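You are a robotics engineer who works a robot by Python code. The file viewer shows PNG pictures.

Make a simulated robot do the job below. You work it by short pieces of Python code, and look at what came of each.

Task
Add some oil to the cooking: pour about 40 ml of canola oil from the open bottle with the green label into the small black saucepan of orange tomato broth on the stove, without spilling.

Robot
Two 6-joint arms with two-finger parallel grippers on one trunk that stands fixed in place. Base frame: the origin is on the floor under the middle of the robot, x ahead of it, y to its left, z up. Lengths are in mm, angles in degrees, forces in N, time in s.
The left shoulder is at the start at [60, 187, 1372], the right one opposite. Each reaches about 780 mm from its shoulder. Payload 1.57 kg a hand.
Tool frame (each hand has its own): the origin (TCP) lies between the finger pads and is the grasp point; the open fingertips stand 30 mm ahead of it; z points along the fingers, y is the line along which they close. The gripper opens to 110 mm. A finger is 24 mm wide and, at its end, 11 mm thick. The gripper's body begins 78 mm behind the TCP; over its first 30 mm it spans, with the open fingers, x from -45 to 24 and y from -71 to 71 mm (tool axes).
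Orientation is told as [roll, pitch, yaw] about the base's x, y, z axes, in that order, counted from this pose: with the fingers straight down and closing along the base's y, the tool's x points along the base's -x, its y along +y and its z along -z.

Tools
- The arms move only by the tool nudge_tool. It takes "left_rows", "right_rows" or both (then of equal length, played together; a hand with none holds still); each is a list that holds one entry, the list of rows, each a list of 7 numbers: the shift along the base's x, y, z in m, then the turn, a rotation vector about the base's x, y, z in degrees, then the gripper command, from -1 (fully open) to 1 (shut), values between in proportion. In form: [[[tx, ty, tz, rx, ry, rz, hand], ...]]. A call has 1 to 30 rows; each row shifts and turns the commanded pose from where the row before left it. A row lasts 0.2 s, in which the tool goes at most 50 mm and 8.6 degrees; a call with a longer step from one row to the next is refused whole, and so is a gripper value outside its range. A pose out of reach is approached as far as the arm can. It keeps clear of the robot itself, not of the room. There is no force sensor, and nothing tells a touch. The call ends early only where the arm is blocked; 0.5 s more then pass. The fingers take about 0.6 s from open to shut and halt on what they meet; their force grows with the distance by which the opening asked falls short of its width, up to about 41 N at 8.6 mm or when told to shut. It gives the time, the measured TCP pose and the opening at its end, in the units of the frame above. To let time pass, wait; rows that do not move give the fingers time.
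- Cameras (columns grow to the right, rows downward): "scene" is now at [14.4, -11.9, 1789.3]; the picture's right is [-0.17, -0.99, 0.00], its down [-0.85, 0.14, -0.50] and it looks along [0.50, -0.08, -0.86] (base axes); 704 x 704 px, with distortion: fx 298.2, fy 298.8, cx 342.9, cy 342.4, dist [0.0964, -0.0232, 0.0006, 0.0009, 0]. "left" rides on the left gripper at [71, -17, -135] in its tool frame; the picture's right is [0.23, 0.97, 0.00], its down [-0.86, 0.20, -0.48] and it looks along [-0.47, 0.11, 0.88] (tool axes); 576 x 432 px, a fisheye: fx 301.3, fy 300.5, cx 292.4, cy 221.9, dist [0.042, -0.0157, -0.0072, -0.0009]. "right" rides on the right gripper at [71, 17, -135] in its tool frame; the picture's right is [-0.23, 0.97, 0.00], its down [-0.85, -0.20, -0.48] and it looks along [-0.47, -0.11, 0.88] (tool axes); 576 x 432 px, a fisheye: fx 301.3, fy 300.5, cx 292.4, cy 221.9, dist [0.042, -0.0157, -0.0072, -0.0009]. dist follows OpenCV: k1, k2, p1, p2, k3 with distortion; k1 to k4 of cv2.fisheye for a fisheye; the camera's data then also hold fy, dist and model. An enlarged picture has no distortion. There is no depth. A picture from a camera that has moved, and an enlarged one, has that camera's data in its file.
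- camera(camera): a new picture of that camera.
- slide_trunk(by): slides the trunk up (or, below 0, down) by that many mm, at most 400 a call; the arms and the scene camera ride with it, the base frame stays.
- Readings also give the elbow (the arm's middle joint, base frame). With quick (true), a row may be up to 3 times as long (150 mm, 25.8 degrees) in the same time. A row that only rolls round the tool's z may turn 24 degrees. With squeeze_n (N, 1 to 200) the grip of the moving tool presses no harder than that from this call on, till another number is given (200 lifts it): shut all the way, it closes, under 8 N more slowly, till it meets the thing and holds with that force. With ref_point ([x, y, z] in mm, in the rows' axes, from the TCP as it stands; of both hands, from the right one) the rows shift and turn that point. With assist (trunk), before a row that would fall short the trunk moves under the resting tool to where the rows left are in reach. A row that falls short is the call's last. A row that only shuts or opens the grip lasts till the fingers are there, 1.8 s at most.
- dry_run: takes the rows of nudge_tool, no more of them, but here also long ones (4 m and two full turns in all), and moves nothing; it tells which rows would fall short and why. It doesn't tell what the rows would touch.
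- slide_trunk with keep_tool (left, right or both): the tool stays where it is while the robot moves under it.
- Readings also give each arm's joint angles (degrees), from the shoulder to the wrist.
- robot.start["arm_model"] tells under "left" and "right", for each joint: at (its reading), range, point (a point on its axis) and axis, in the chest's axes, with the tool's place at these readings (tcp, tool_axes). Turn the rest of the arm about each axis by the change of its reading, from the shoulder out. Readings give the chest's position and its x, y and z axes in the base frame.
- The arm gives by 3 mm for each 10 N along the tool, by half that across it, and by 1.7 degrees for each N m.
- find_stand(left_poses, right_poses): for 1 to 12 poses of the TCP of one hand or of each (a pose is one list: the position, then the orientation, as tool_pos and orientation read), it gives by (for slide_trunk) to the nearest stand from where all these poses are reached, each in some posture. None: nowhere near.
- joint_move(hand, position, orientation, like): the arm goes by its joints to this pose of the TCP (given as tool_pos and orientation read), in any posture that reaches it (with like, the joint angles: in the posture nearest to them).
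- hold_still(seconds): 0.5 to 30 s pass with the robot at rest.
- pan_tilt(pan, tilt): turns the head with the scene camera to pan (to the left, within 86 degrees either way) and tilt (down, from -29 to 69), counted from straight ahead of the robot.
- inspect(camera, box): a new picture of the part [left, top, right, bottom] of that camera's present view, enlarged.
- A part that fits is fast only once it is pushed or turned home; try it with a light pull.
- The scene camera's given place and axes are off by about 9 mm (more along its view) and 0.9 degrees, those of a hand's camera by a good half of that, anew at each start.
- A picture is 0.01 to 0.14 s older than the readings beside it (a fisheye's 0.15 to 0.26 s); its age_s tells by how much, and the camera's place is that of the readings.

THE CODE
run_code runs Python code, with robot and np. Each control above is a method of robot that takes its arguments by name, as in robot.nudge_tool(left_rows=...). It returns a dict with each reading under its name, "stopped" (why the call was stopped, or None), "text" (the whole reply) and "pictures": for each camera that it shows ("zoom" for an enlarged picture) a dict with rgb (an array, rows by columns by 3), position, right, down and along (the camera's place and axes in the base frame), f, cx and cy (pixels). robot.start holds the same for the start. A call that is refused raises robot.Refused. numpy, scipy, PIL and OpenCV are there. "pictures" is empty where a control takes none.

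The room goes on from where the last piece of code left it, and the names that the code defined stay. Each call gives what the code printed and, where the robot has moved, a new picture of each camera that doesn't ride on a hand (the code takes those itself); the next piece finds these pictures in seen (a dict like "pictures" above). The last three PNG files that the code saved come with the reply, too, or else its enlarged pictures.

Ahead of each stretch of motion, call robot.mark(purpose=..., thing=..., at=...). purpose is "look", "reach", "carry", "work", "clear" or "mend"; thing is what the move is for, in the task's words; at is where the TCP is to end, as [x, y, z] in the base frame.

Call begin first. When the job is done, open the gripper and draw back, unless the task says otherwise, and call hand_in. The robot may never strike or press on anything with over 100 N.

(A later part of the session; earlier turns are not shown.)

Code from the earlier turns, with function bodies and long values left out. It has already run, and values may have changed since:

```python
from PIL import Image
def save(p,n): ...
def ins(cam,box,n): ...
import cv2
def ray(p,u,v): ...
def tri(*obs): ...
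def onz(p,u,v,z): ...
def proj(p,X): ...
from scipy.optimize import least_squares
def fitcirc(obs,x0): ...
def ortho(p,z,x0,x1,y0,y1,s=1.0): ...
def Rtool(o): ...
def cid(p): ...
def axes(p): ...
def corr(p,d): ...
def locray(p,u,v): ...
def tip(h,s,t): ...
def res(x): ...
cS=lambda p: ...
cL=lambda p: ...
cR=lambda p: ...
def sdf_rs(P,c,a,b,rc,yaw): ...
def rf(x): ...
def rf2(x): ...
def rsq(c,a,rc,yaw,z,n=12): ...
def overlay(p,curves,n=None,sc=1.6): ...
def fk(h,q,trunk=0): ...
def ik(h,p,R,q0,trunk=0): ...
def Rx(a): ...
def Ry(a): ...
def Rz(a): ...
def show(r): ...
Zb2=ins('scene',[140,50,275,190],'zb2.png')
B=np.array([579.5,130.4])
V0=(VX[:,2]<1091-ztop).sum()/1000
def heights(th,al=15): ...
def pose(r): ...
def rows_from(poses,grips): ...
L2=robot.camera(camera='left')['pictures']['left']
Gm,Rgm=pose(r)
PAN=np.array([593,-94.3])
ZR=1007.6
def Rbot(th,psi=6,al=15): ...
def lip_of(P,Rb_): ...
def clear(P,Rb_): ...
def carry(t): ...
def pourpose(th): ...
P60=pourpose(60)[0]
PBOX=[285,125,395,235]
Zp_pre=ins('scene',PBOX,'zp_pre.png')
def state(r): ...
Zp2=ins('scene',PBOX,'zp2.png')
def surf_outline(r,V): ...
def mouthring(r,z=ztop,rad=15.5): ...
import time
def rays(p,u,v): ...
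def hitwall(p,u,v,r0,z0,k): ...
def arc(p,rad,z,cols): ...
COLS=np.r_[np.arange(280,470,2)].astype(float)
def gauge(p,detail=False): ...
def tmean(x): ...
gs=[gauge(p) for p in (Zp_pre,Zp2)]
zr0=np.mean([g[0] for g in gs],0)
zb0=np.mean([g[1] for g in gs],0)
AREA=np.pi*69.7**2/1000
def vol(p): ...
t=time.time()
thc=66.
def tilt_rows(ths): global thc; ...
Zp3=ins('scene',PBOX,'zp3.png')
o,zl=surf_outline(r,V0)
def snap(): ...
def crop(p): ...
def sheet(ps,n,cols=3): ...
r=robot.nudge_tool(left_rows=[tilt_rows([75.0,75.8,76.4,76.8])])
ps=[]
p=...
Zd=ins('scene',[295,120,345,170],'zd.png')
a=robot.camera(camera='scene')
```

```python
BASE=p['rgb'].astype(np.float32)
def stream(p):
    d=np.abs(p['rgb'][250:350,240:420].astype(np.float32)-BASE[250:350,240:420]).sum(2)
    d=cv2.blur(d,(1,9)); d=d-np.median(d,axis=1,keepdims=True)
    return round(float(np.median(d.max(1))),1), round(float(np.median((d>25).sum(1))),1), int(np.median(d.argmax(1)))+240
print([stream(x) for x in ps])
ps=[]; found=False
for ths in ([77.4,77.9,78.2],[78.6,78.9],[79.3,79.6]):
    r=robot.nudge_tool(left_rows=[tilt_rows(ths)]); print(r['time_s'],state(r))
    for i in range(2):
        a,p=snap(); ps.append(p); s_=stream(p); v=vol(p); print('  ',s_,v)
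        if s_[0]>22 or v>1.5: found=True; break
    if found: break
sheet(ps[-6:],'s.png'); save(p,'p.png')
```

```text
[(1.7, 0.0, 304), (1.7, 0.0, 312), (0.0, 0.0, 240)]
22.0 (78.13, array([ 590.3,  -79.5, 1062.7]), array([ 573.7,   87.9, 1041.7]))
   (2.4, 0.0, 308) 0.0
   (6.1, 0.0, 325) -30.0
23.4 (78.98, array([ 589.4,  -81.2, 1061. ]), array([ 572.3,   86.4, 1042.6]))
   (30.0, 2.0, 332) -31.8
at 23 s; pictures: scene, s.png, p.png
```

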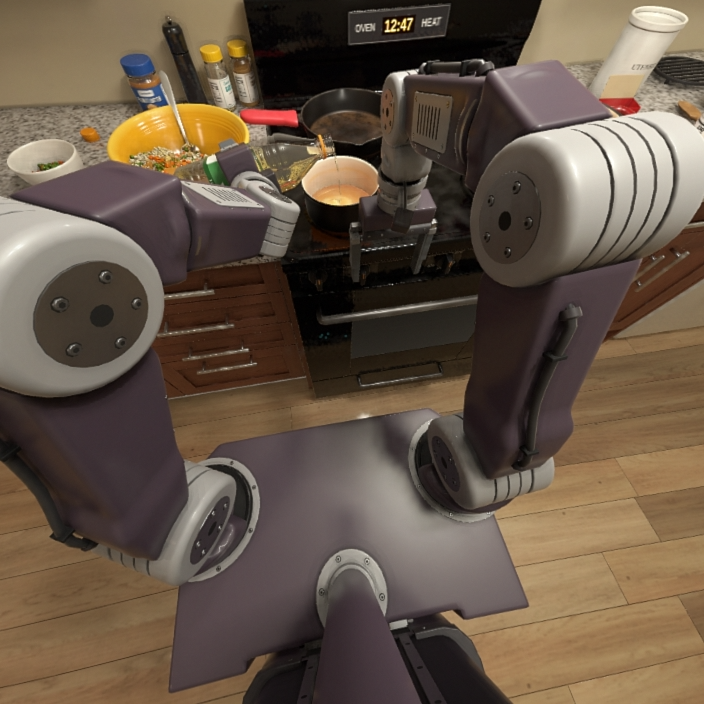

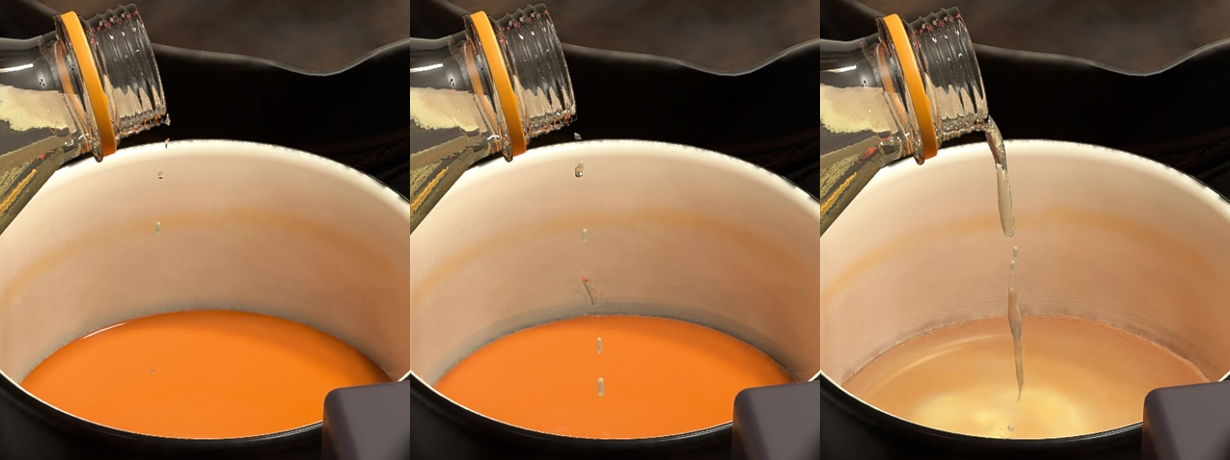

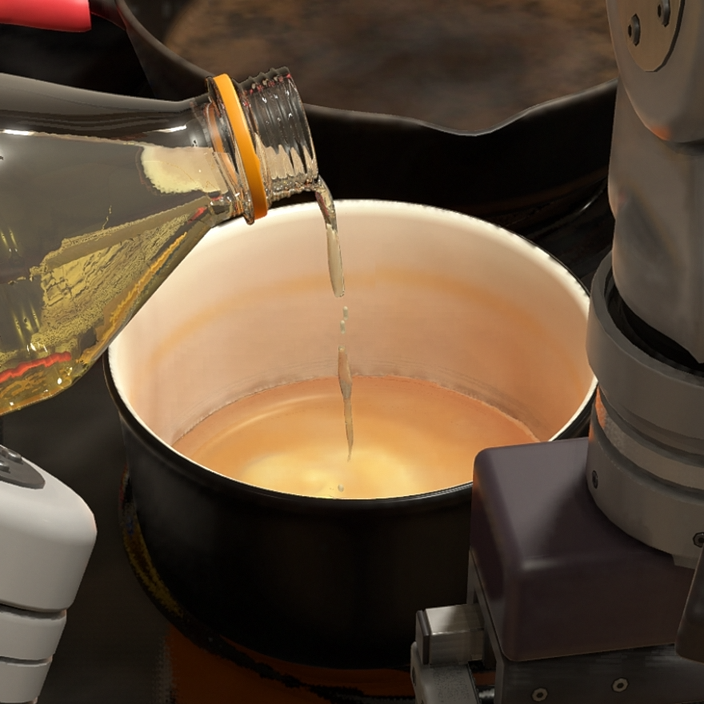

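```python
P_first=ps[-2]; P_flow=ps[-1]
hist=[]
for i in range(4):
    if i: h=robot.hold_still(seconds=0.5); t_=h['time_s']
    else: t_=None
    a,p=snap(); v=vol(p); hist.append((t_,p)); print(t_,stream(p),v)
    if v+30>36:
        r=robot.nudge_tool(left_rows=[tilt_rows([77,75,74])]); print('back',r['time_s'],state(r)); break
sheet([x[1] for x in hist],'s.png',2); save(p,'p.png')
```

```text
None (12.7, 0.0, 318) -10.2
26.4 (32.3, 3.0, 311) 7.9
back 27.4 (74.23, array([ 588.9,  -79.2, 1067.7]), array([ 572.2,   86.3, 1035.4]))
at 27 s; pictures: scene, s.png, p.png
```

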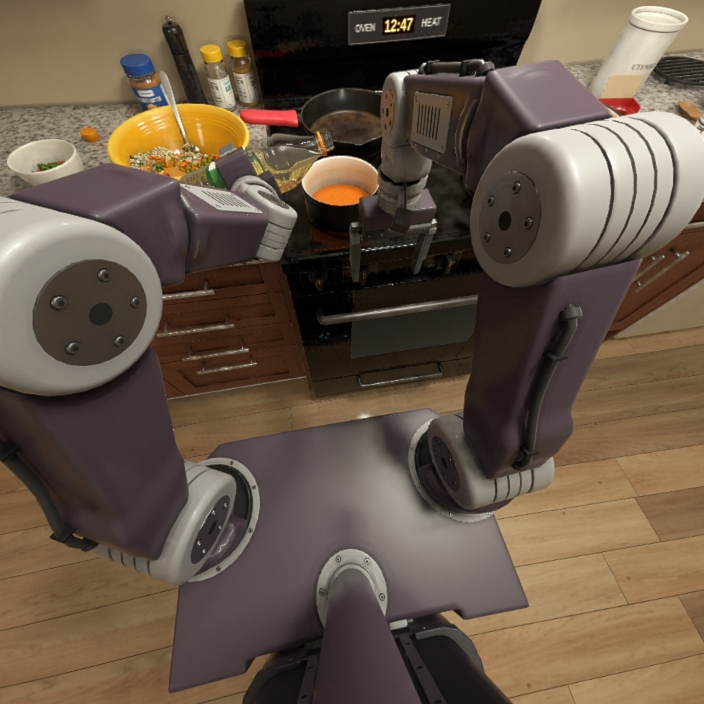

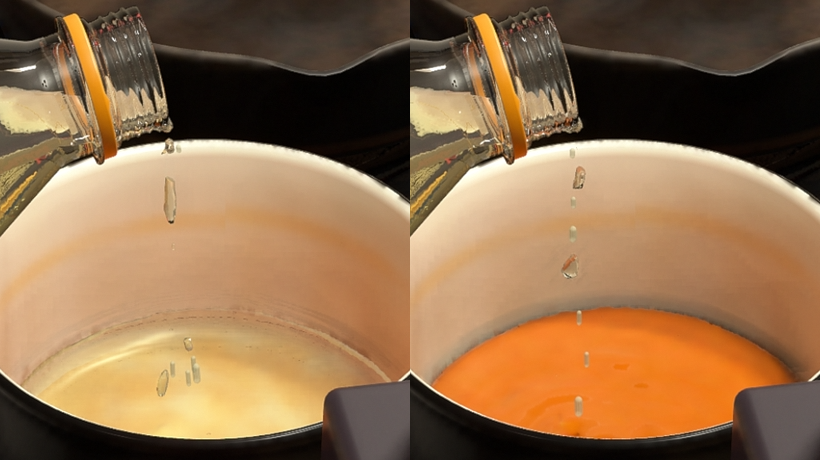

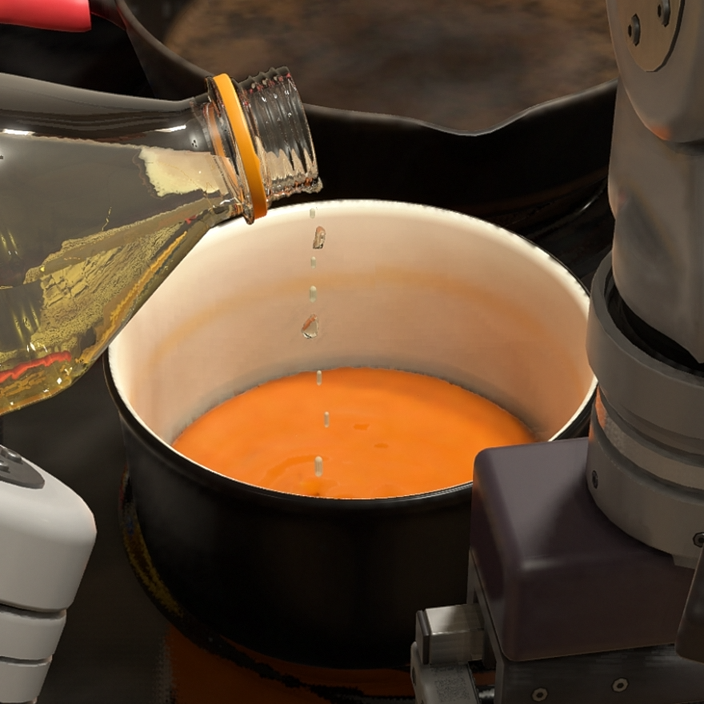

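```python
hist=[]
for i in range(4):
    if i: h=robot.hold_still(seconds=1.0); t_=h['time_s']
    else: t_=None
    a,p=snap(); v=vol(p); hist.append((t_,p)); print(t_,stream(p),v)
sheet([Zp3]+[x[1] for x in hist],'s.png',3); save(p,'p.png')
print(state(h))
```

```text
None (6.0, 0.0, 322) -8.1
29.1 (6.0, 0.0, 327) -7.6
30.1 (6.2, 0.0, 321) -7.9
31.1 (6.1, 0.0, 321) -7.9
(74.23, array([ 588.9,  -79.2, 1067.6]), array([ 572.2,   86.3, 1035.3]))
at 31 s; pictures: scene, s.png, p.png
```

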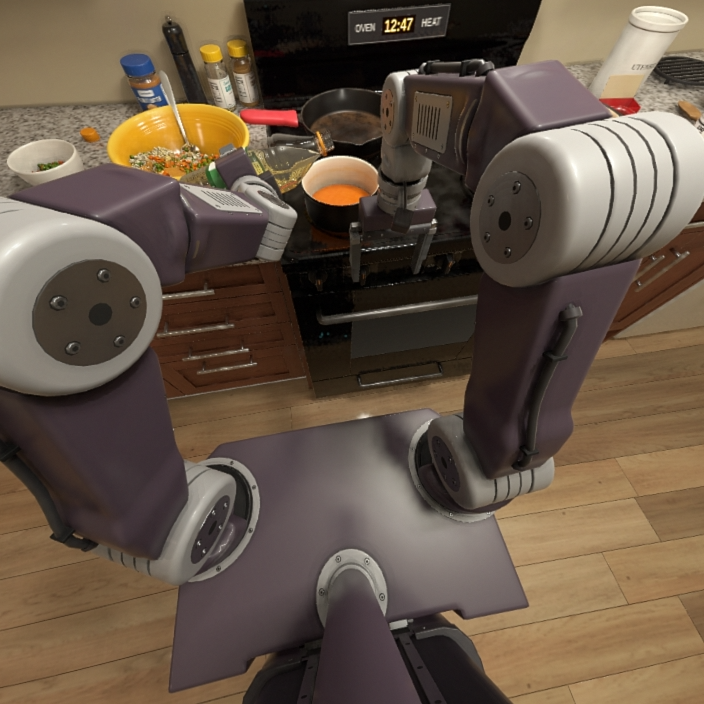

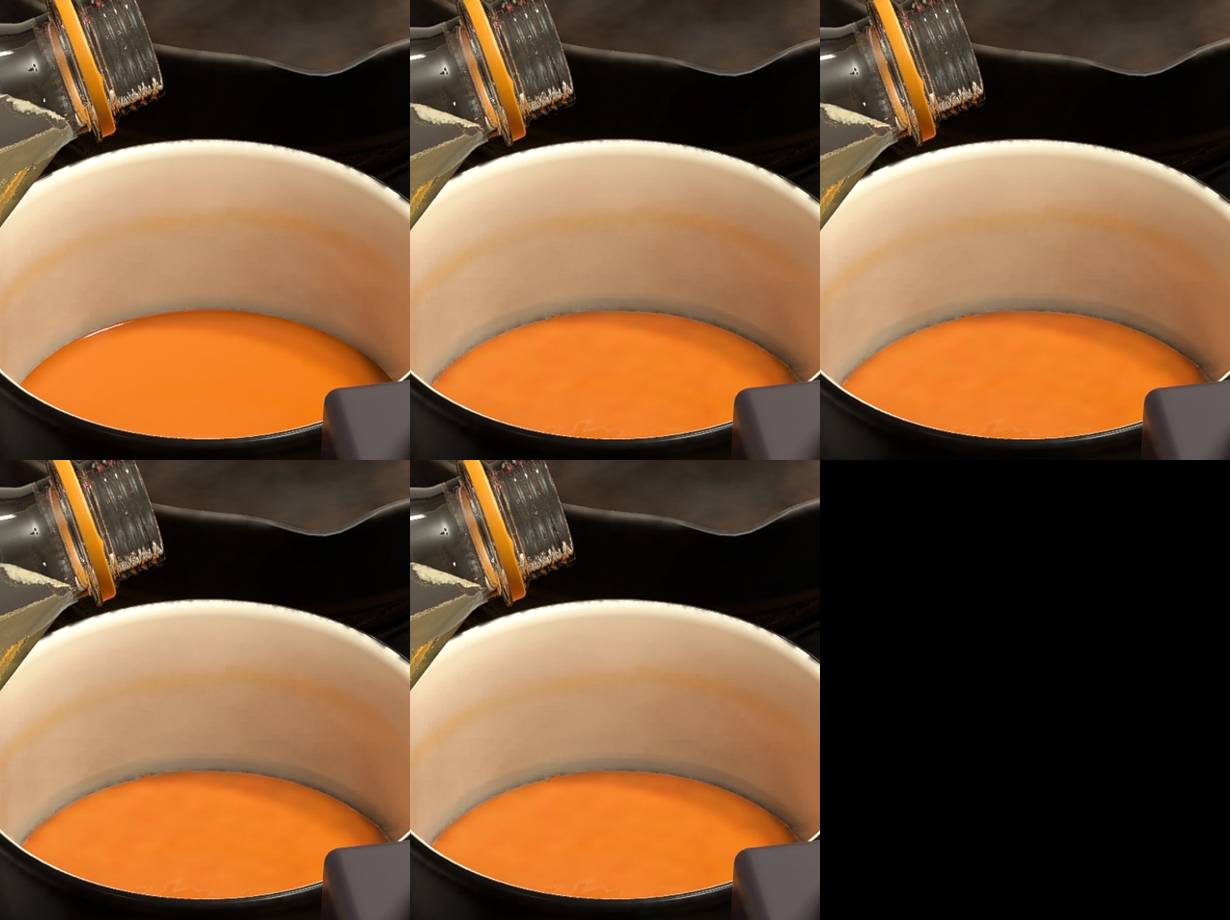

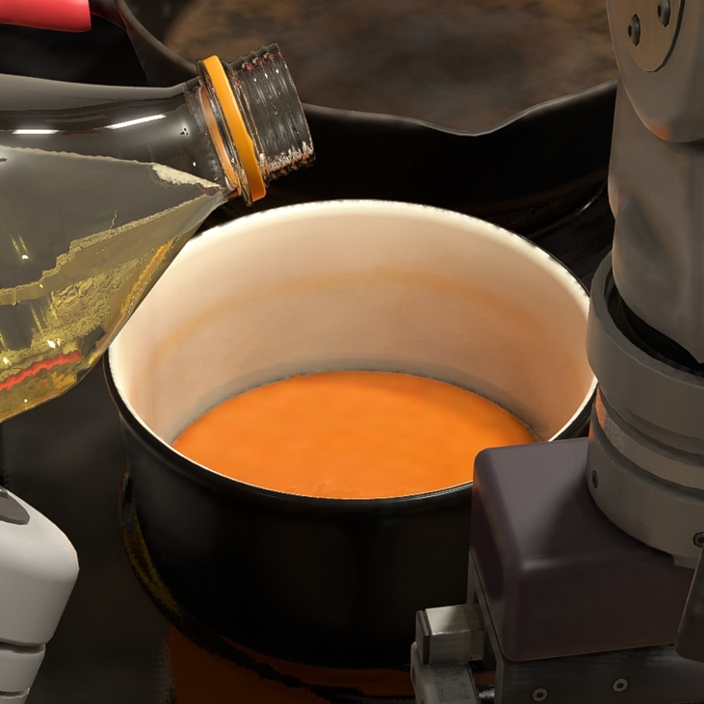

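```python
P74b=p; r74b=h
A=Zp3['rgb']; Bm=p['rgb']
def reg(A,Bm,box):
    u0,v0,u1,v1=box
    a=cv2.cvtColor(A,cv2.COLOR_RGB2GRAY).astype(np.float32); b=cv2.cvtColor(Bm,cv2.COLOR_RGB2GRAY).astype(np.float32)
    m=cv2.matchTemplate(b[v0-14:v1+14,max(u0-6,0):u1+6],a[v0:v1,max(u0,6):u1],cv2.TM_CCOEFF_NORMED); _,mx,_,(j,i)=cv2.minMaxLoc(m)
    i=min(max(i,1),m.shape[0]-2); j=min(max(j,1),m.shape[1]-2)
    di=(m[i-1,j]-m[i+1,j])/(2*(m[i-1,j]-2*m[i,j]+m[i+1,j])); dj=(m[i,j-1]-m[i,j+1])/(2*(m[i,j-1]-2*m[i,j]+m[i,j+1]))
    return round(j-6+dj,2),round(i-14+di,2),round(mx,2)
for nm,bx in dict(collar=(200,50,262,130),top=(10,62,100,95),under=(20,350,100,420),far1=(10,128,70,155),far2=(70,135,140,165),near=(120,185,200,230),near2=(10,235,100,295)).items(): print(nm,reg(A,Bm,bx))
dv=reg(A,Bm,(200,50,262,130))
Bs=cv2.warpAffine(Bm,np.array([[1,0,-dv[0]],[0,1,-dv[1]]]),(704,704),flags=cv2.INTER_CUBIC)
f_=lambda x:cv2.resize(x[100:330,0:280],None,fx=4,fy=4,interpolation=cv2.INTER_CUBIC)
Image.fromarray(f_(A)).save('a1.png');Image.fromarray(f_(Bs)).save('a2.png')
g_=lambda x:cv2.resize(x['rgb'][340:420,280:480],None,fx=3,fy=3,interpolation=cv2.INTER_CUBIC)
Image.fromarray(np.vstack([np.hstack([g_(Zp3),g_(P_first)]),np.hstack([g_(P_flow),g_(p)])])).save('a3.png')
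```

```text
collar (np.float32(0.9), np.float32(4.87), 0.98)
top (np.float32(4.17), np.float32(3.97), 1.0)
under (np.float32(-0.22), np.float32(2.89), 0.98)
far1 (np.float32(-0.75), np.float32(3.24), 0.76)
far2 (np.float32(-0.71), np.float32(8.95), 0.94)
near (np.float32(-1.36), np.float32(6.87), 0.9)
near2 (np.float32(0.74), np.float32(5.85), 0.72)
at 31 s; pictures: a1.png, a2.png, a3.png
```

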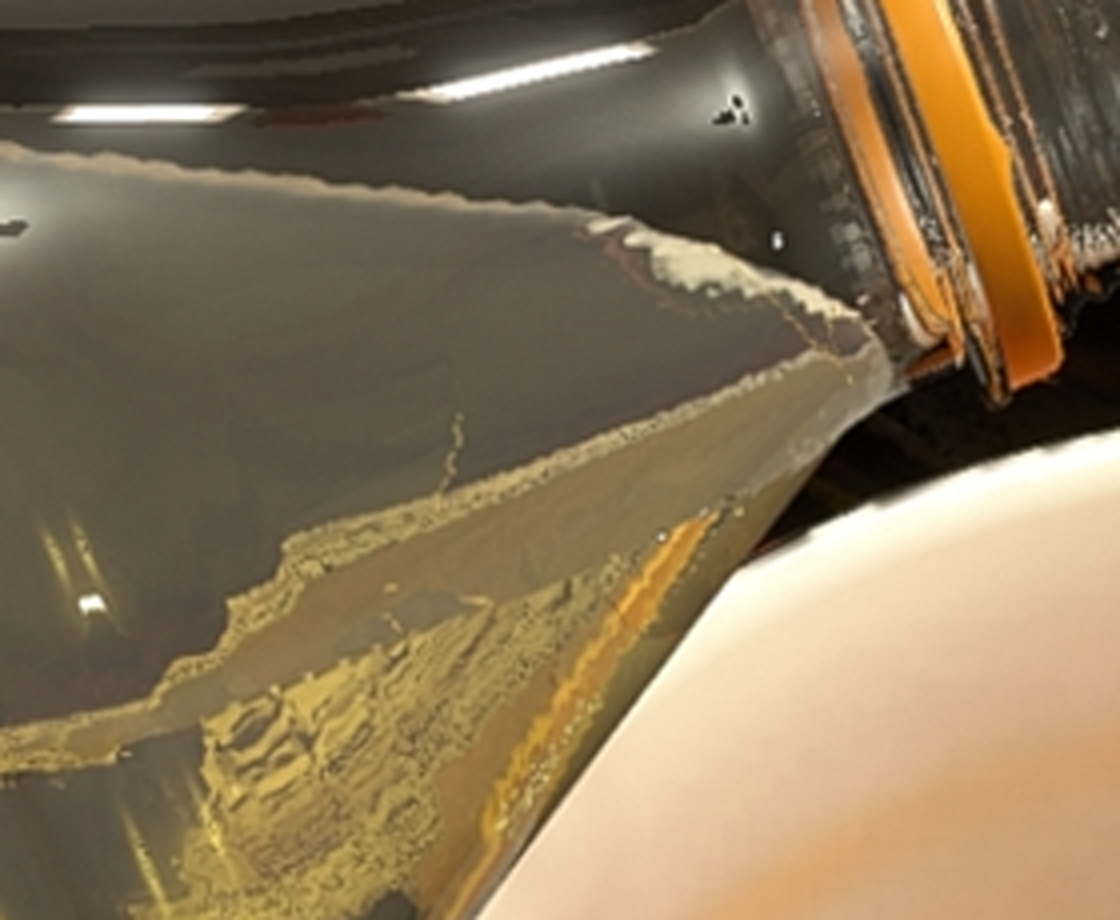

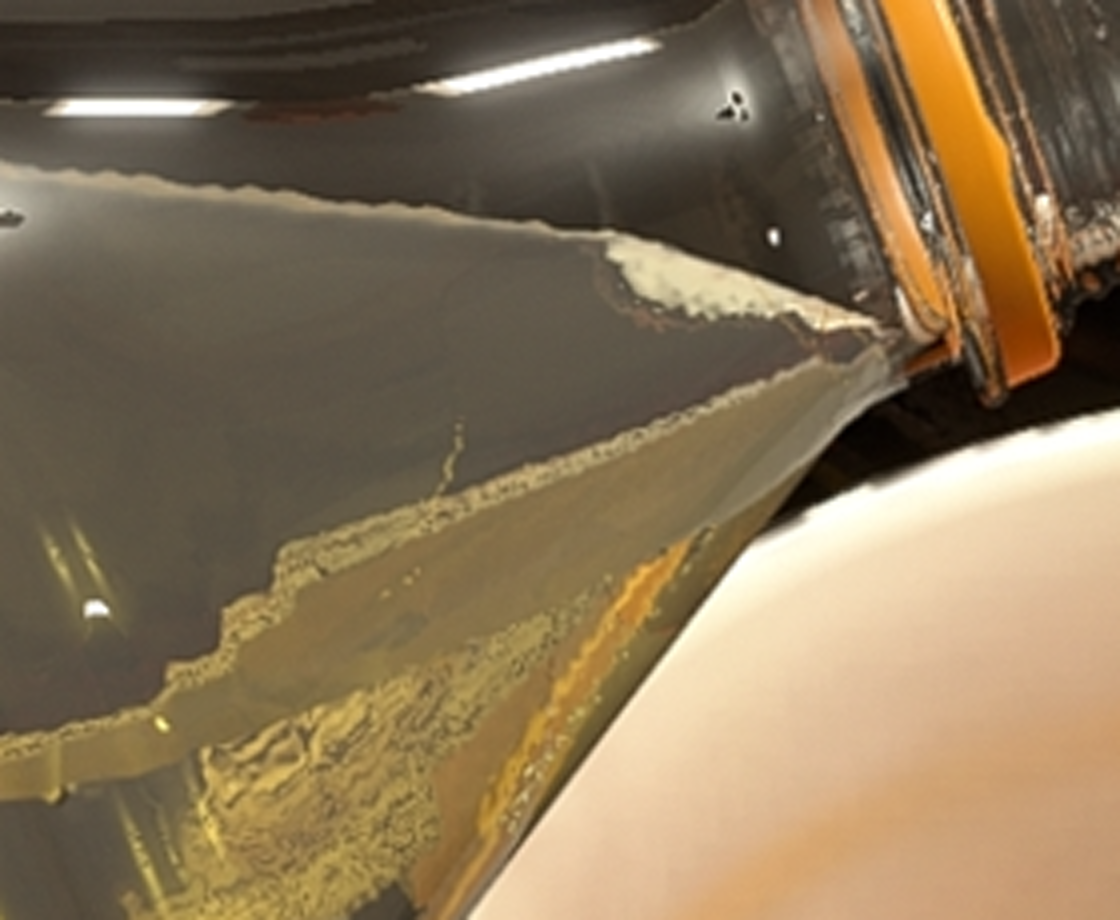

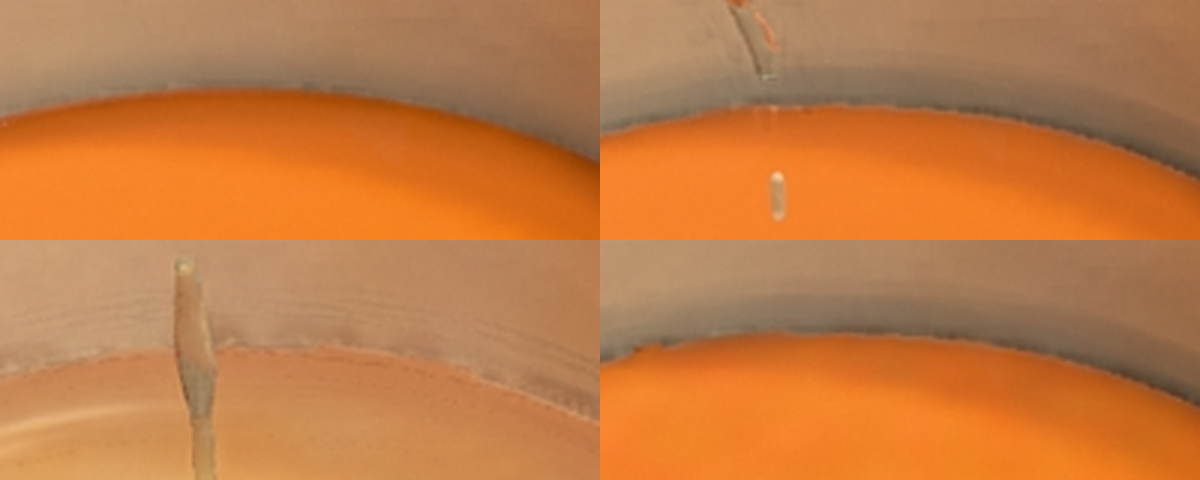

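```python
r=robot.nudge_tool(left_rows=[tilt_rows([75.2,76.6,77.8,78.7,79.3,79.55])]); t0=r['time_s']; print(t0,state(r))
hist=[]
while True:
    a,p=snap(); hist.append(p); print('  ',stream(p),vol(p))
    h=robot.hold_still(seconds=0.5); print(h['time_s'],state(h)[0])
    if h['time_s']-t0>3.6: break
a,p=snap(); hist.append(p); print('  ',stream(p),vol(p))
r=robot.nudge_tool(left_rows=[tilt_rows([77.5,75.2,74])]); print('back',r['time_s'],state(r))
h=robot.hold_still(seconds=1.5)
a,P74c=snap(); r74c=h; print(vol(P74c),state(h))
sheet(hist[:8]+[P74c],'s.png',3); save(P74c,'p.png')
```

```text
32.4 (79.41, array([ 589.5,  -80.2, 1059.1]), array([ 572.1,   87.5, 1041.9]))
   (78.7, 2.0, 317) -25.1
33.0 79.41
   (61.9, 2.0, 327) -20.9
33.7 79.41
   (111.9, 8.0, 327) 7.3
34.4 79.41
   (87.5, 9.0, 324) 8.5
35.0 79.41
   (43.9, 4.0, 323) 11.5
35.7 79.41
   (30.7, 1.0, 323) -6.3
36.4 79.41
   (69.6, 6.0, 324) 21.8
back 37.4 (74.1, array([ 589. ,  -80. , 1068.6]), array([ 572.2,   85.5, 1035.9]))
14.9 (74.1, array([ 588.9,  -80. , 1068.6]), array([ 572.1,   85.5, 1035.9]))
at 39 s; pictures: scene, s.png, p.png
```

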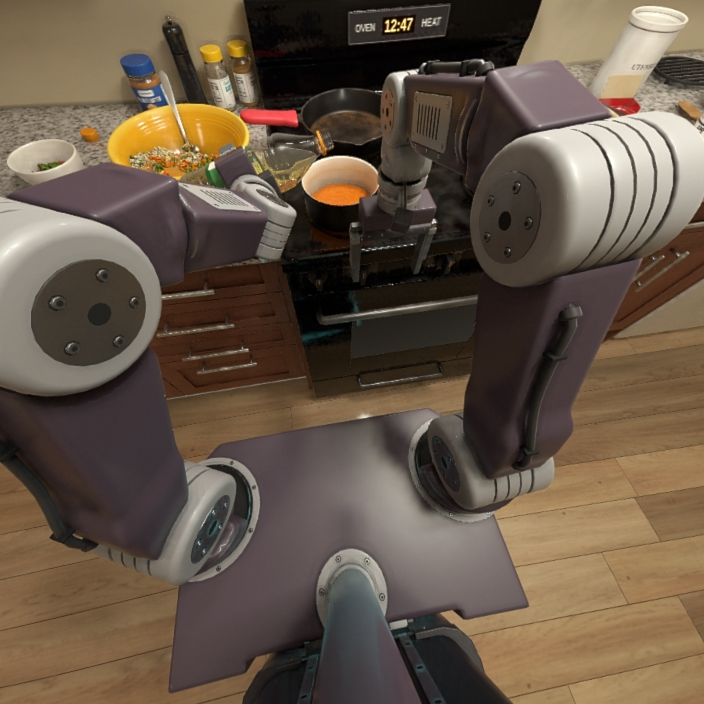

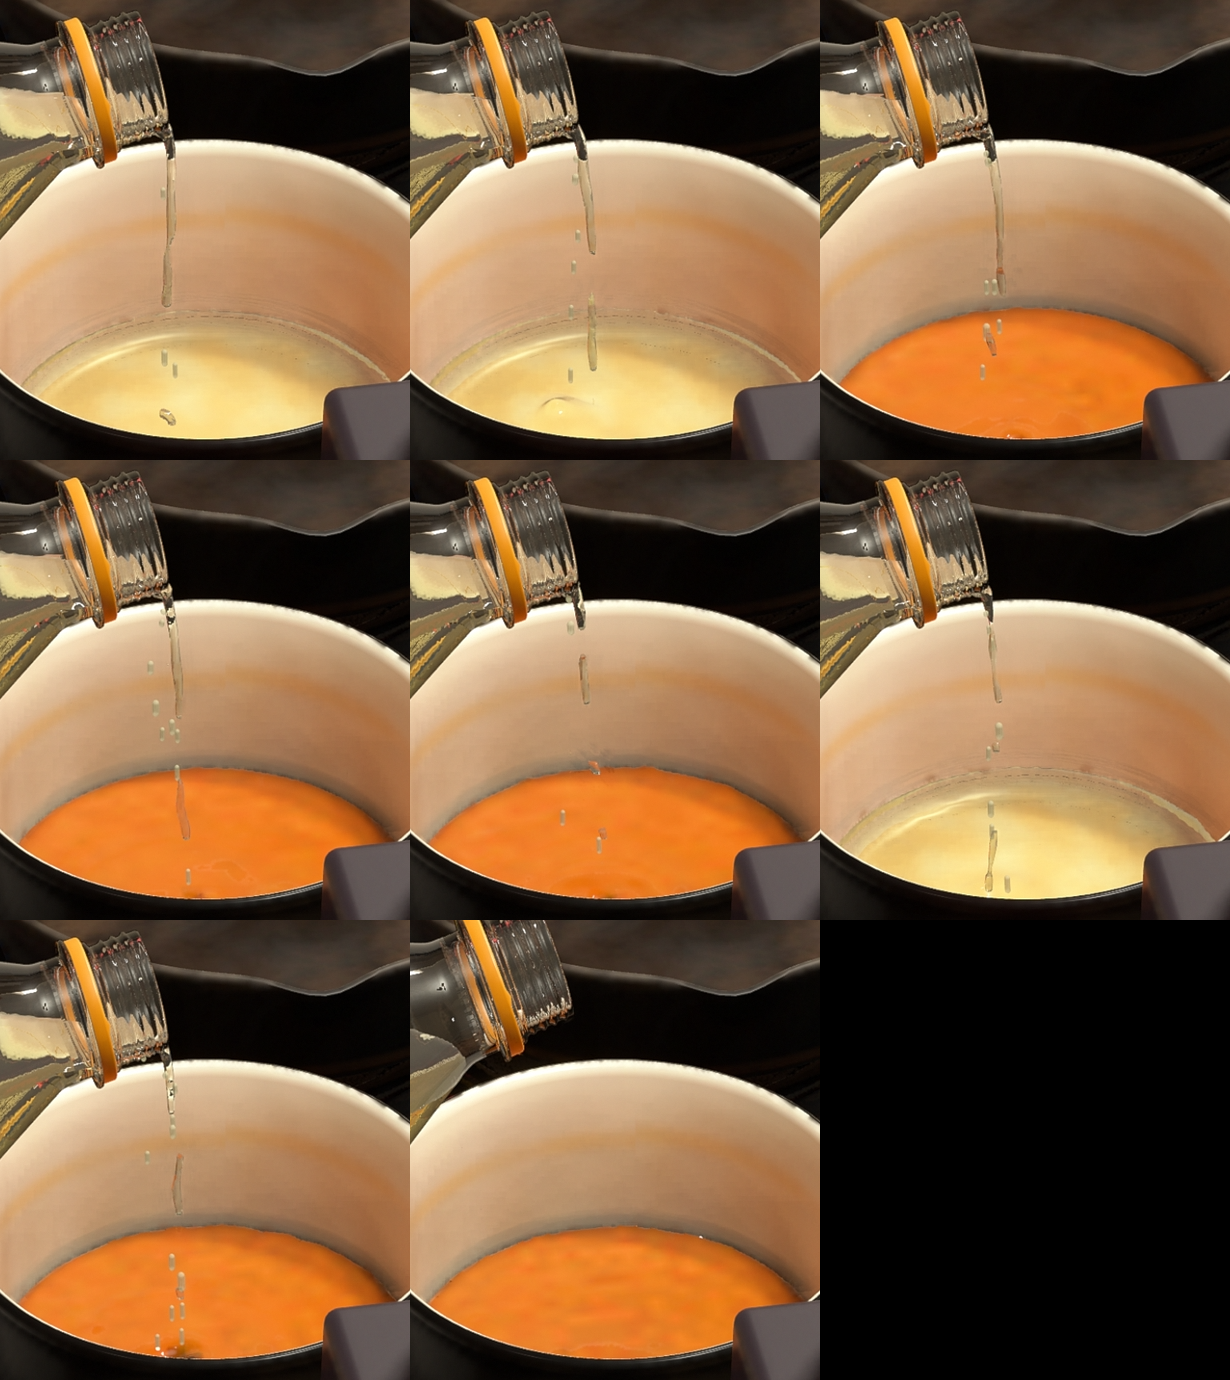

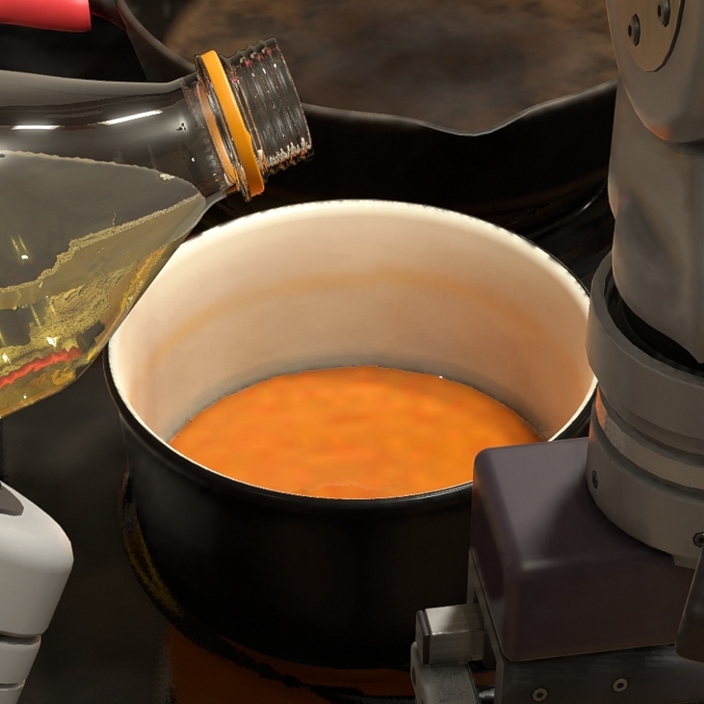

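```python
US=np.arange(10,140,2)
def edges(p):
    g=cv2.GaussianBlur(p['rgb'].astype(np.float32).sum(2),(0,0),1.0); far=[];top=[]
    for u in US:
        v0=int(133+u*0.1); d=np.diff(g[v0:v0+30,u]); i=int(np.argmax(d[1:-1]))+1; far.append(v0+i+.5+(d[i-1]-d[i+1])/(2*(d[i-1]-2*d[i]+d[i+1])))
    for u in range(10,130,2):
        v0=int(60+u*0.1); d=np.diff(g[v0:v0+26,u]); i=int(np.argmax(d[1:-1]))+1; top.append(v0+i+.5+(d[i-1]-d[i+1])/(2*(d[i-1]-2*d[i]+d[i+1])))
    return np.array(far),np.array(top)
E=[edges(x) for x in (Zp3,P74b,P74c)]
for (f_,t_),x in zip(E,(Zp3,P74b,P74c)):
    print('far',round(tmean(f_-E[0][0]),2),'top',round(tmean(t_-E[0][1]),2),'collar',reg(Zp3['rgb'],x['rgb'],(200,50,262,130)),'near',reg(Zp3['rgb'],x['rgb'],(60,205,150,262)))
def far_model(r,V,p):
    o,zl=surf_outline(r,V); uv=proj(cS(p),o); c_=uv.mean(0)
    # upper chain
    n=len(uv); vs=[]
    for u in US:
        vv=[uv[i,1]+(uv[(i+1)%n,1]-uv[i,1])*(u-uv[i,0])/(uv[(i+1)%n,0]-uv[i,0]) for i in range(n) if (uv[i,0]-u)*(uv[(i+1)%n,0]-u)<0]
        vs.append((min(vv),max(vv)))
    return np.mean(vs,0).round(2),round(zl,2)
for dv in (0,10,20,30,40,50,60): print(dv,far_model(r74c,V0-dv,P74c))
print([vol(snap()[1]) for _ in range(3)])
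```

```text
far 0.0 top 0.0 collar (np.float32(0.0), np.float32(-0.0), 1.0) near (np.float32(-0.0), np.float32(-0.01), 1.0)
far 9.07 top 3.6 collar (np.float32(0.9), np.float32(4.87), 0.98) near (np.float32(0.41), np.float32(6.27), 0.88)
far 13.22 top -0.51 collar (np.float32(-1.11), np.float32(-0.08), 0.98) near (np.float32(-1.22), np.float32(5.7), 0.87)
0 (array([133.14, 256.3 ]), np.float64(1066.54))
10 (array([136.67, 260.28]), np.float64(1065.63))
20 (array([139.95, 264.27]), np.float64(1064.74))
30 (array([143.08, 268.12]), np.float64(1063.86))
40 (array([146.44, 272.1 ]), np.float64(1063.0))
50 (array([149.69, 275.71]), np.float64(1062.15))
60 (array([153.03, 279.19]), np.float64(1061.31))
[15.0, 14.9, 14.8]
at 39 s; pictures: 093_zoom.png, 094_zoom.png, 095_zoom.png
```

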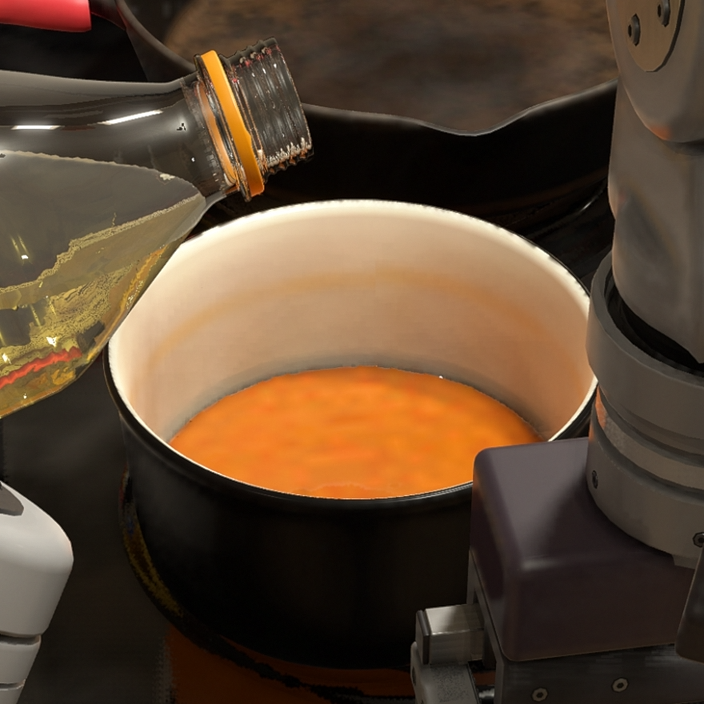

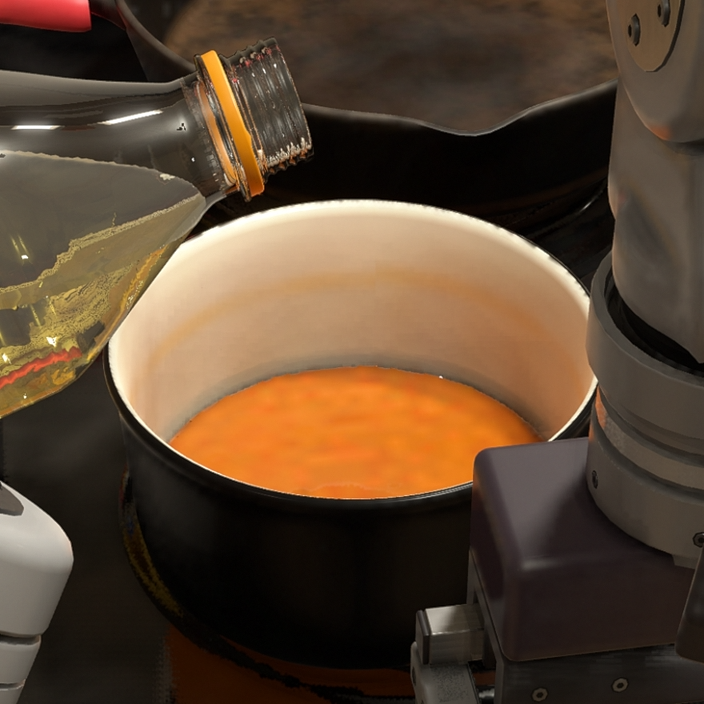

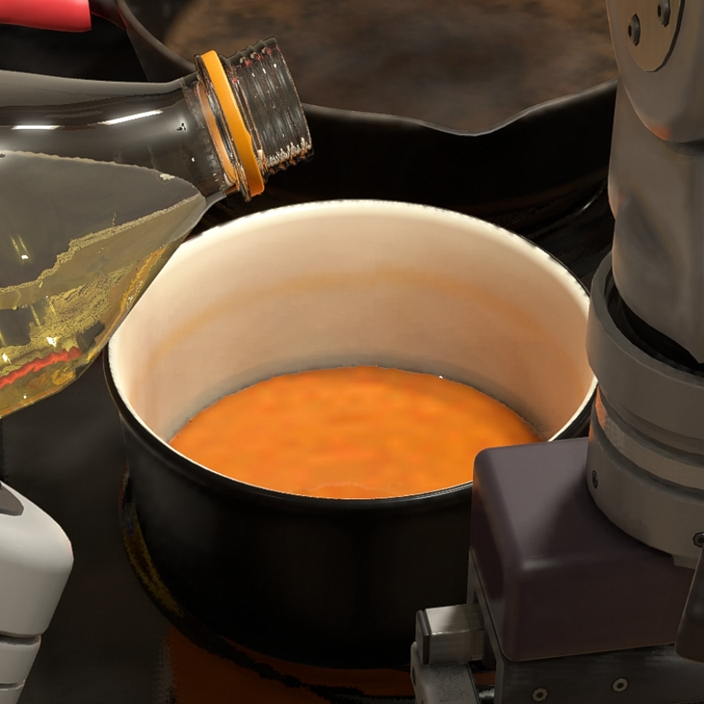

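```python
L4=robot.camera(camera='left')['pictures']['left']
sl=reg(L2['rgb'],L4['rgb'],(225,125,370,260)); print('slip px',sl)
assert max(abs(sl[0]),abs(sl[1]))<2.5
tk=[0,.12,.25,.48,.78,.9,1]; thk=[0,0,4,28,60,68,74]
Pk=[Gm,Gm+[-1,0,12],Gm+[-4,-5,30],[573,104,1046],P60,pourpose(68)[0],pourpose(74)[0]]
N=26; ts=np.linspace(1,0,N+1)
path=[carry(t) for t in ts]
path[-2]=(Gm+[0,0,2.0],np.eye(3),0); path[-3]=(Gm+[-.5,0,6.5],np.eye(3),0)
print(np.min([clear(P,Rb_) for P,Rb_,th in path[:-5]],0),[(round(th),P[2].round()) for P,Rb_,th in path])
rows=rows_from([(P,Rb_@Rgm) for P,Rb_,th in path],[1]*N)
print(robot.dry_run(left_rows=[rows])['text'])
robot.mark(purpose='carry',thing='open bottle of canola oil, back to its place on the counter',at=[float(v) for v in Gm])
r=robot.nudge_tool(left_rows=[rows]); show(r); print(state(r),Gm)
L5=robot.camera(camera='left')['pictures']['left']; save(L5,'l5.png')
Zb5=ins('scene',[140,50,275,190],'zb5.png')
a,Pend=snap(); save(Pend,'p.png'); print(vol(Pend))
```

```text
slip px (np.float32(-0.02), np.float32(-0.26), 0.88)
[19. 20. 23.] [(74, np.float64(1037.0)), (72, np.float64(1036.0)), (69, np.float64(1036.0)), (67, np.float64(1035.0)), (65, np.float64(1036.0)), (62, np.float64(1036.0)), (59, np.float64(1036.0)), (56, np.float64(1037.0)), (52, np.float64(1038.0)), (48, np.float64(1040.0)), (43, np.float64(1042.0)), (39, np.float64(1044.0)), (34, np.float64(1045.0)), (30, np.float64(1046.0)), (26, np.float64(1046.0)), (21, np.float64(1046.0)), (17, np.float64(1045.0)), (12, np.float64(1045.0)), (8, np.float64(1044.0)), (5, np.float64(1044.0)), (3, np.float64(1042.0)), (2, np.float64(1037.0)), (0, np.float64(1030.0)), (0, np.float64(1025.0)), (0, np.float64(1020.0)), (0, np.float64(1015.0)), (0, np.float64(1013.0))]
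every row is in reach
{'stopped': None, 'time_s': 44.4, 'left_tool_pos': [580.4, 130.3, 1012.9], 'left_orientation': [2.5, -80.2, -4.8], 'left_gripper_width': 76.7, 'left_joint angles': [-9.9, 15.5, 0.0, 128.4, 10.7, -44.7, -6.8], 'right_tool_pos': [421.3, -155.9, 947.1], 'chest position': [2.2, 0.1, 972.3]}
(0.26, array([ 578.8,  115.4, 1181.7]), array([ 580.4,  130.3, 1012.9])) [ 580.   129.6 1013.1]
zb5.png 5.45 times; it has an f, cx and cy of its own (704, 704, 3) 1625.0 1052.4 1492.5
20.0
at 44 s; pictures: scene, l5.png, zb5.png, p.png
```

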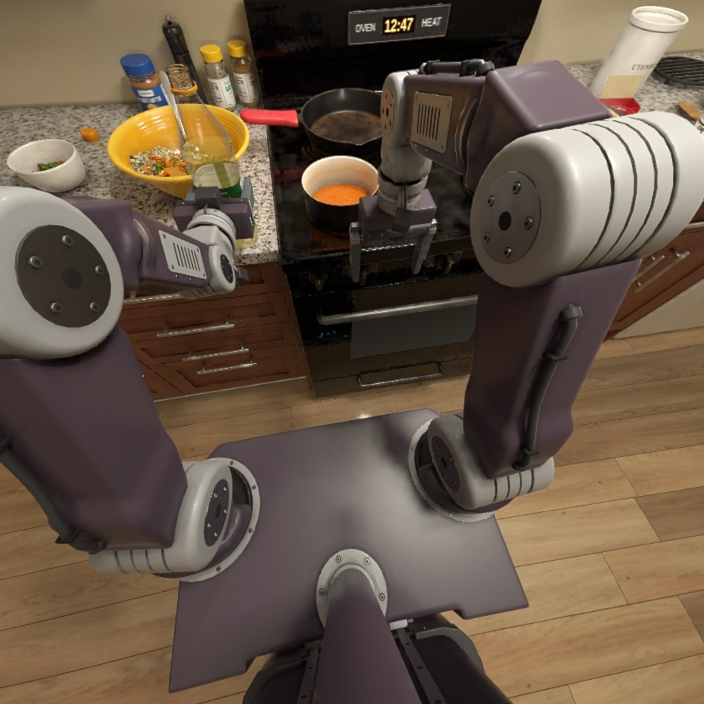

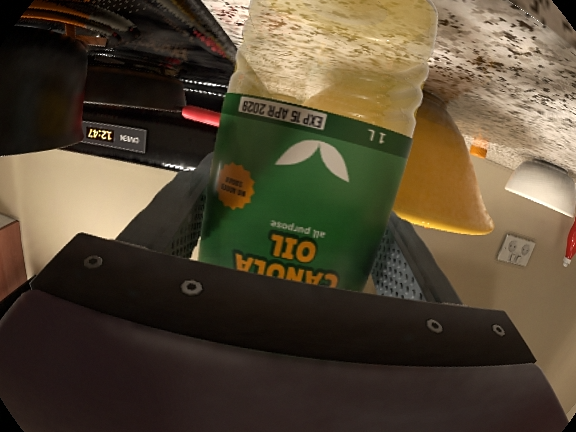

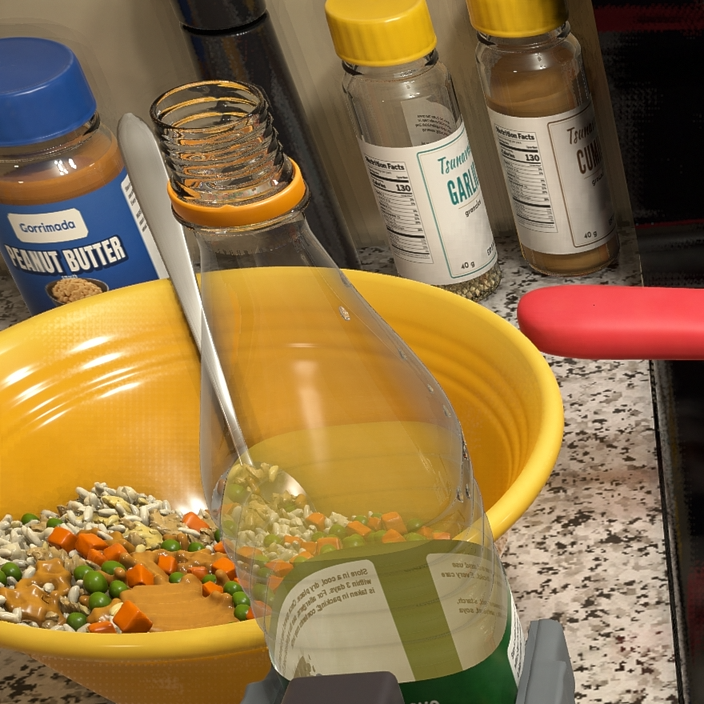

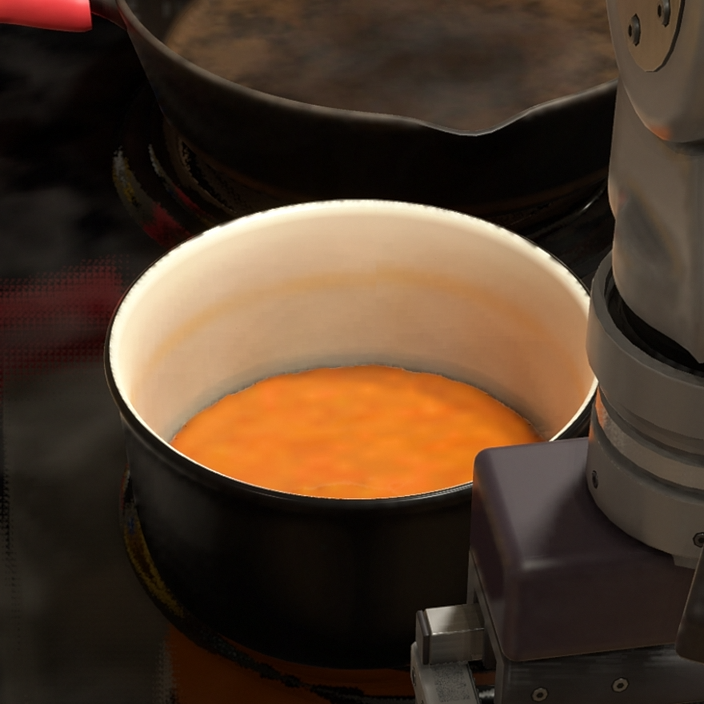

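```python
def oil_edge(p,v0,v1,us):
    im=cv2.GaussianBlur(p['rgb'].astype(np.float32),(0,0),1.0); F=im[...,1]/(im[...,0]+1); out=[]
    prof=F[v0:v1][:,us]
    for k in range(len(us)):
        d=np.diff(prof[:,k]); d=np.convolve(d,[1,2,1],'same'); out.append(v0+np.argmax(d[2:-2])+2.5)
    return np.array(out)
us=np.arange(320,390,3)
e0=oil_edge(Zb2,385,415,us); e1=oil_edge(Zb5,408,438,us); print(e0,e1)
print('collar',reg(Zb2['rgb'],Zb5['rgb'],(165,160,315,235)),'label',reg(Zb2['rgb'],Zb5['rgb'],(290,540,480,620)),'bowl',reg(Zb2['rgb'],Zb5['rgb'],(20,490,190,640)))
def zlev(p,u,v,c):
    return least_squares(lambda z:[sdf_rs(onz(cS(p),u,v,z[0]),c,38.5,38.5,26,-0.026)],[1090]).x[0]
z0_=np.median([zlev(Zb2,u,v,B) for u,v in zip(us,e0)]); z1_=np.median([zlev(Zb5,u,v,B) for u,v in zip(us,e1)])
Aarea=(77**2-(4-np.pi)*26**2)/1000
print(z0_,z1_,(z0_-z1_)*Aarea,Aarea)
Image.fromarray(np.hstack([Zb2['rgb'][330:704,170:560],Zb5['rgb'][330:704,170:560]])).save('cmp.png')
```

```text
[400.5 400.5 400.5 399.5 399.5 399.5 399.5 398.5 398.5 398.5 398.5 397.5
 397.5 397.5 397.5 396.5 396.5 396.5 396.5 396.5 396.5 396.5 395.5 395.5] [426.5 425.5 425.5 425.5 425.5 425.5 425.5 424.5 424.5 424.5 423.5 423.5
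 423.5 422.5 422.5 422.5 422.5 421.5 421.5 421.5 421.5 421.5 421.5 420.5]
collar (np.float32(1.28), np.float32(-2.26), 0.78) label (np.float32(1.9), np.float32(-2.19), 0.86) bowl (np.float32(-0.61), np.float32(-0.06), 0.97)
1092.338623124163 1084.5824193506369 41.48573613880829 5.3487166338267
at 44 s; pictures: cmp.png
```

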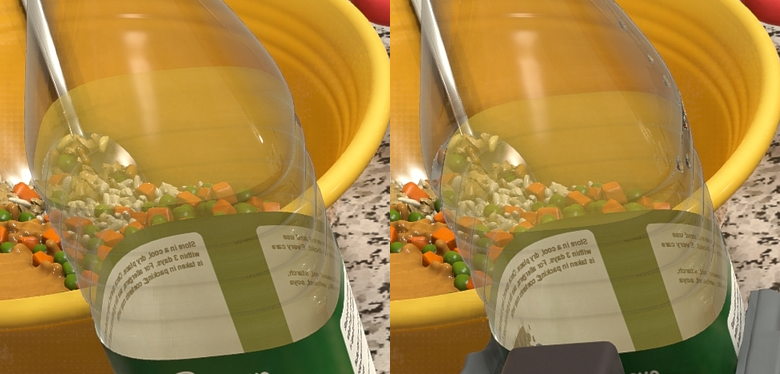

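```python
P0,Rn=pose(r)
dP=np.array([[-8,0,0],[-28,1,3],[-54,2,12],[-78,4,28],[-96,6,48],[-106,8,64],[-109,9,70]],float)
q=np.array(r['left_joint angles'])
for d in dP:
    q,e=ik('left',P0+d,Rn,q,-400); print((P0+d).round(),q.round())
ps_=[(P0,Rn)]+[(P0+d,Rn) for d in dP]
rows=[[0,0,0,0,0,0,-1]]+rows_from(ps_,[-1]*len(dP))
dr=robot.dry_run(left_rows=[rows])['text']; print(dr)
if 'every row is in reach' in dr:
    robot.mark(purpose='clear',thing='open bottle of canola oil',at=[float(v) for v in P0+dP[-1]])
    r=robot.nudge_tool(left_rows=[rows]); show(r)
    Zend=ins('scene',[150,60,400,290],'zend.png')
    Zst=ins('scene',[240,170,370,270],'zst.png')
    L6=robot.camera(camera='left')['pictures']['left']; save(L6,'l6.png')
```

```text
[ 572.  130. 1013.] [-10.  14.   0. 130.  11. -45.  -7.]
[ 552.  131. 1016.] [-11.  11.   0. 135.  11. -46.  -7.]
[ 526.  132. 1025.] [-11.   5.   0. 140.  13. -46.  -8.]
[ 502.  134. 1041.] [-12.  -2.   0. 143.  15. -42. -10.]
[ 484.  136. 1061.] [-13.  -9.   0. 144.  17. -37. -13.]
[ 474.  138. 1077.] [-13. -14.   0. 144.  20. -32. -16.]
[ 471.  139. 1083.] [-13. -15.   0. 144.  21. -30. -17.]
every row is in reach
{'stopped': None, 'time_s': 47.4, 'left_tool_pos': [471.5, 139.1, 1083.4], 'left_orientation': [2.6, -80.2, -5.0], 'left_gripper_width': 109.9, 'left_joint angles': [-13.0, -14.7, 0.0, 143.7, 21.0, -30.8, -16.9], 'right_tool_pos': [420.5, -156.1, 947.4], 'chest position': [1.5, -0.0, 971.0]}
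zend.png 2.90 times; it has an f, cx and cy of its own (704, 704, 3) 863.4 539.7 809.2
zst.png 5.49 times; it has an f, cx and cy of its own (704, 704, 3) 1636.6 556.2 1006.5
at 47 s; pictures: scene, zend.png, zst.png, l6.png
```

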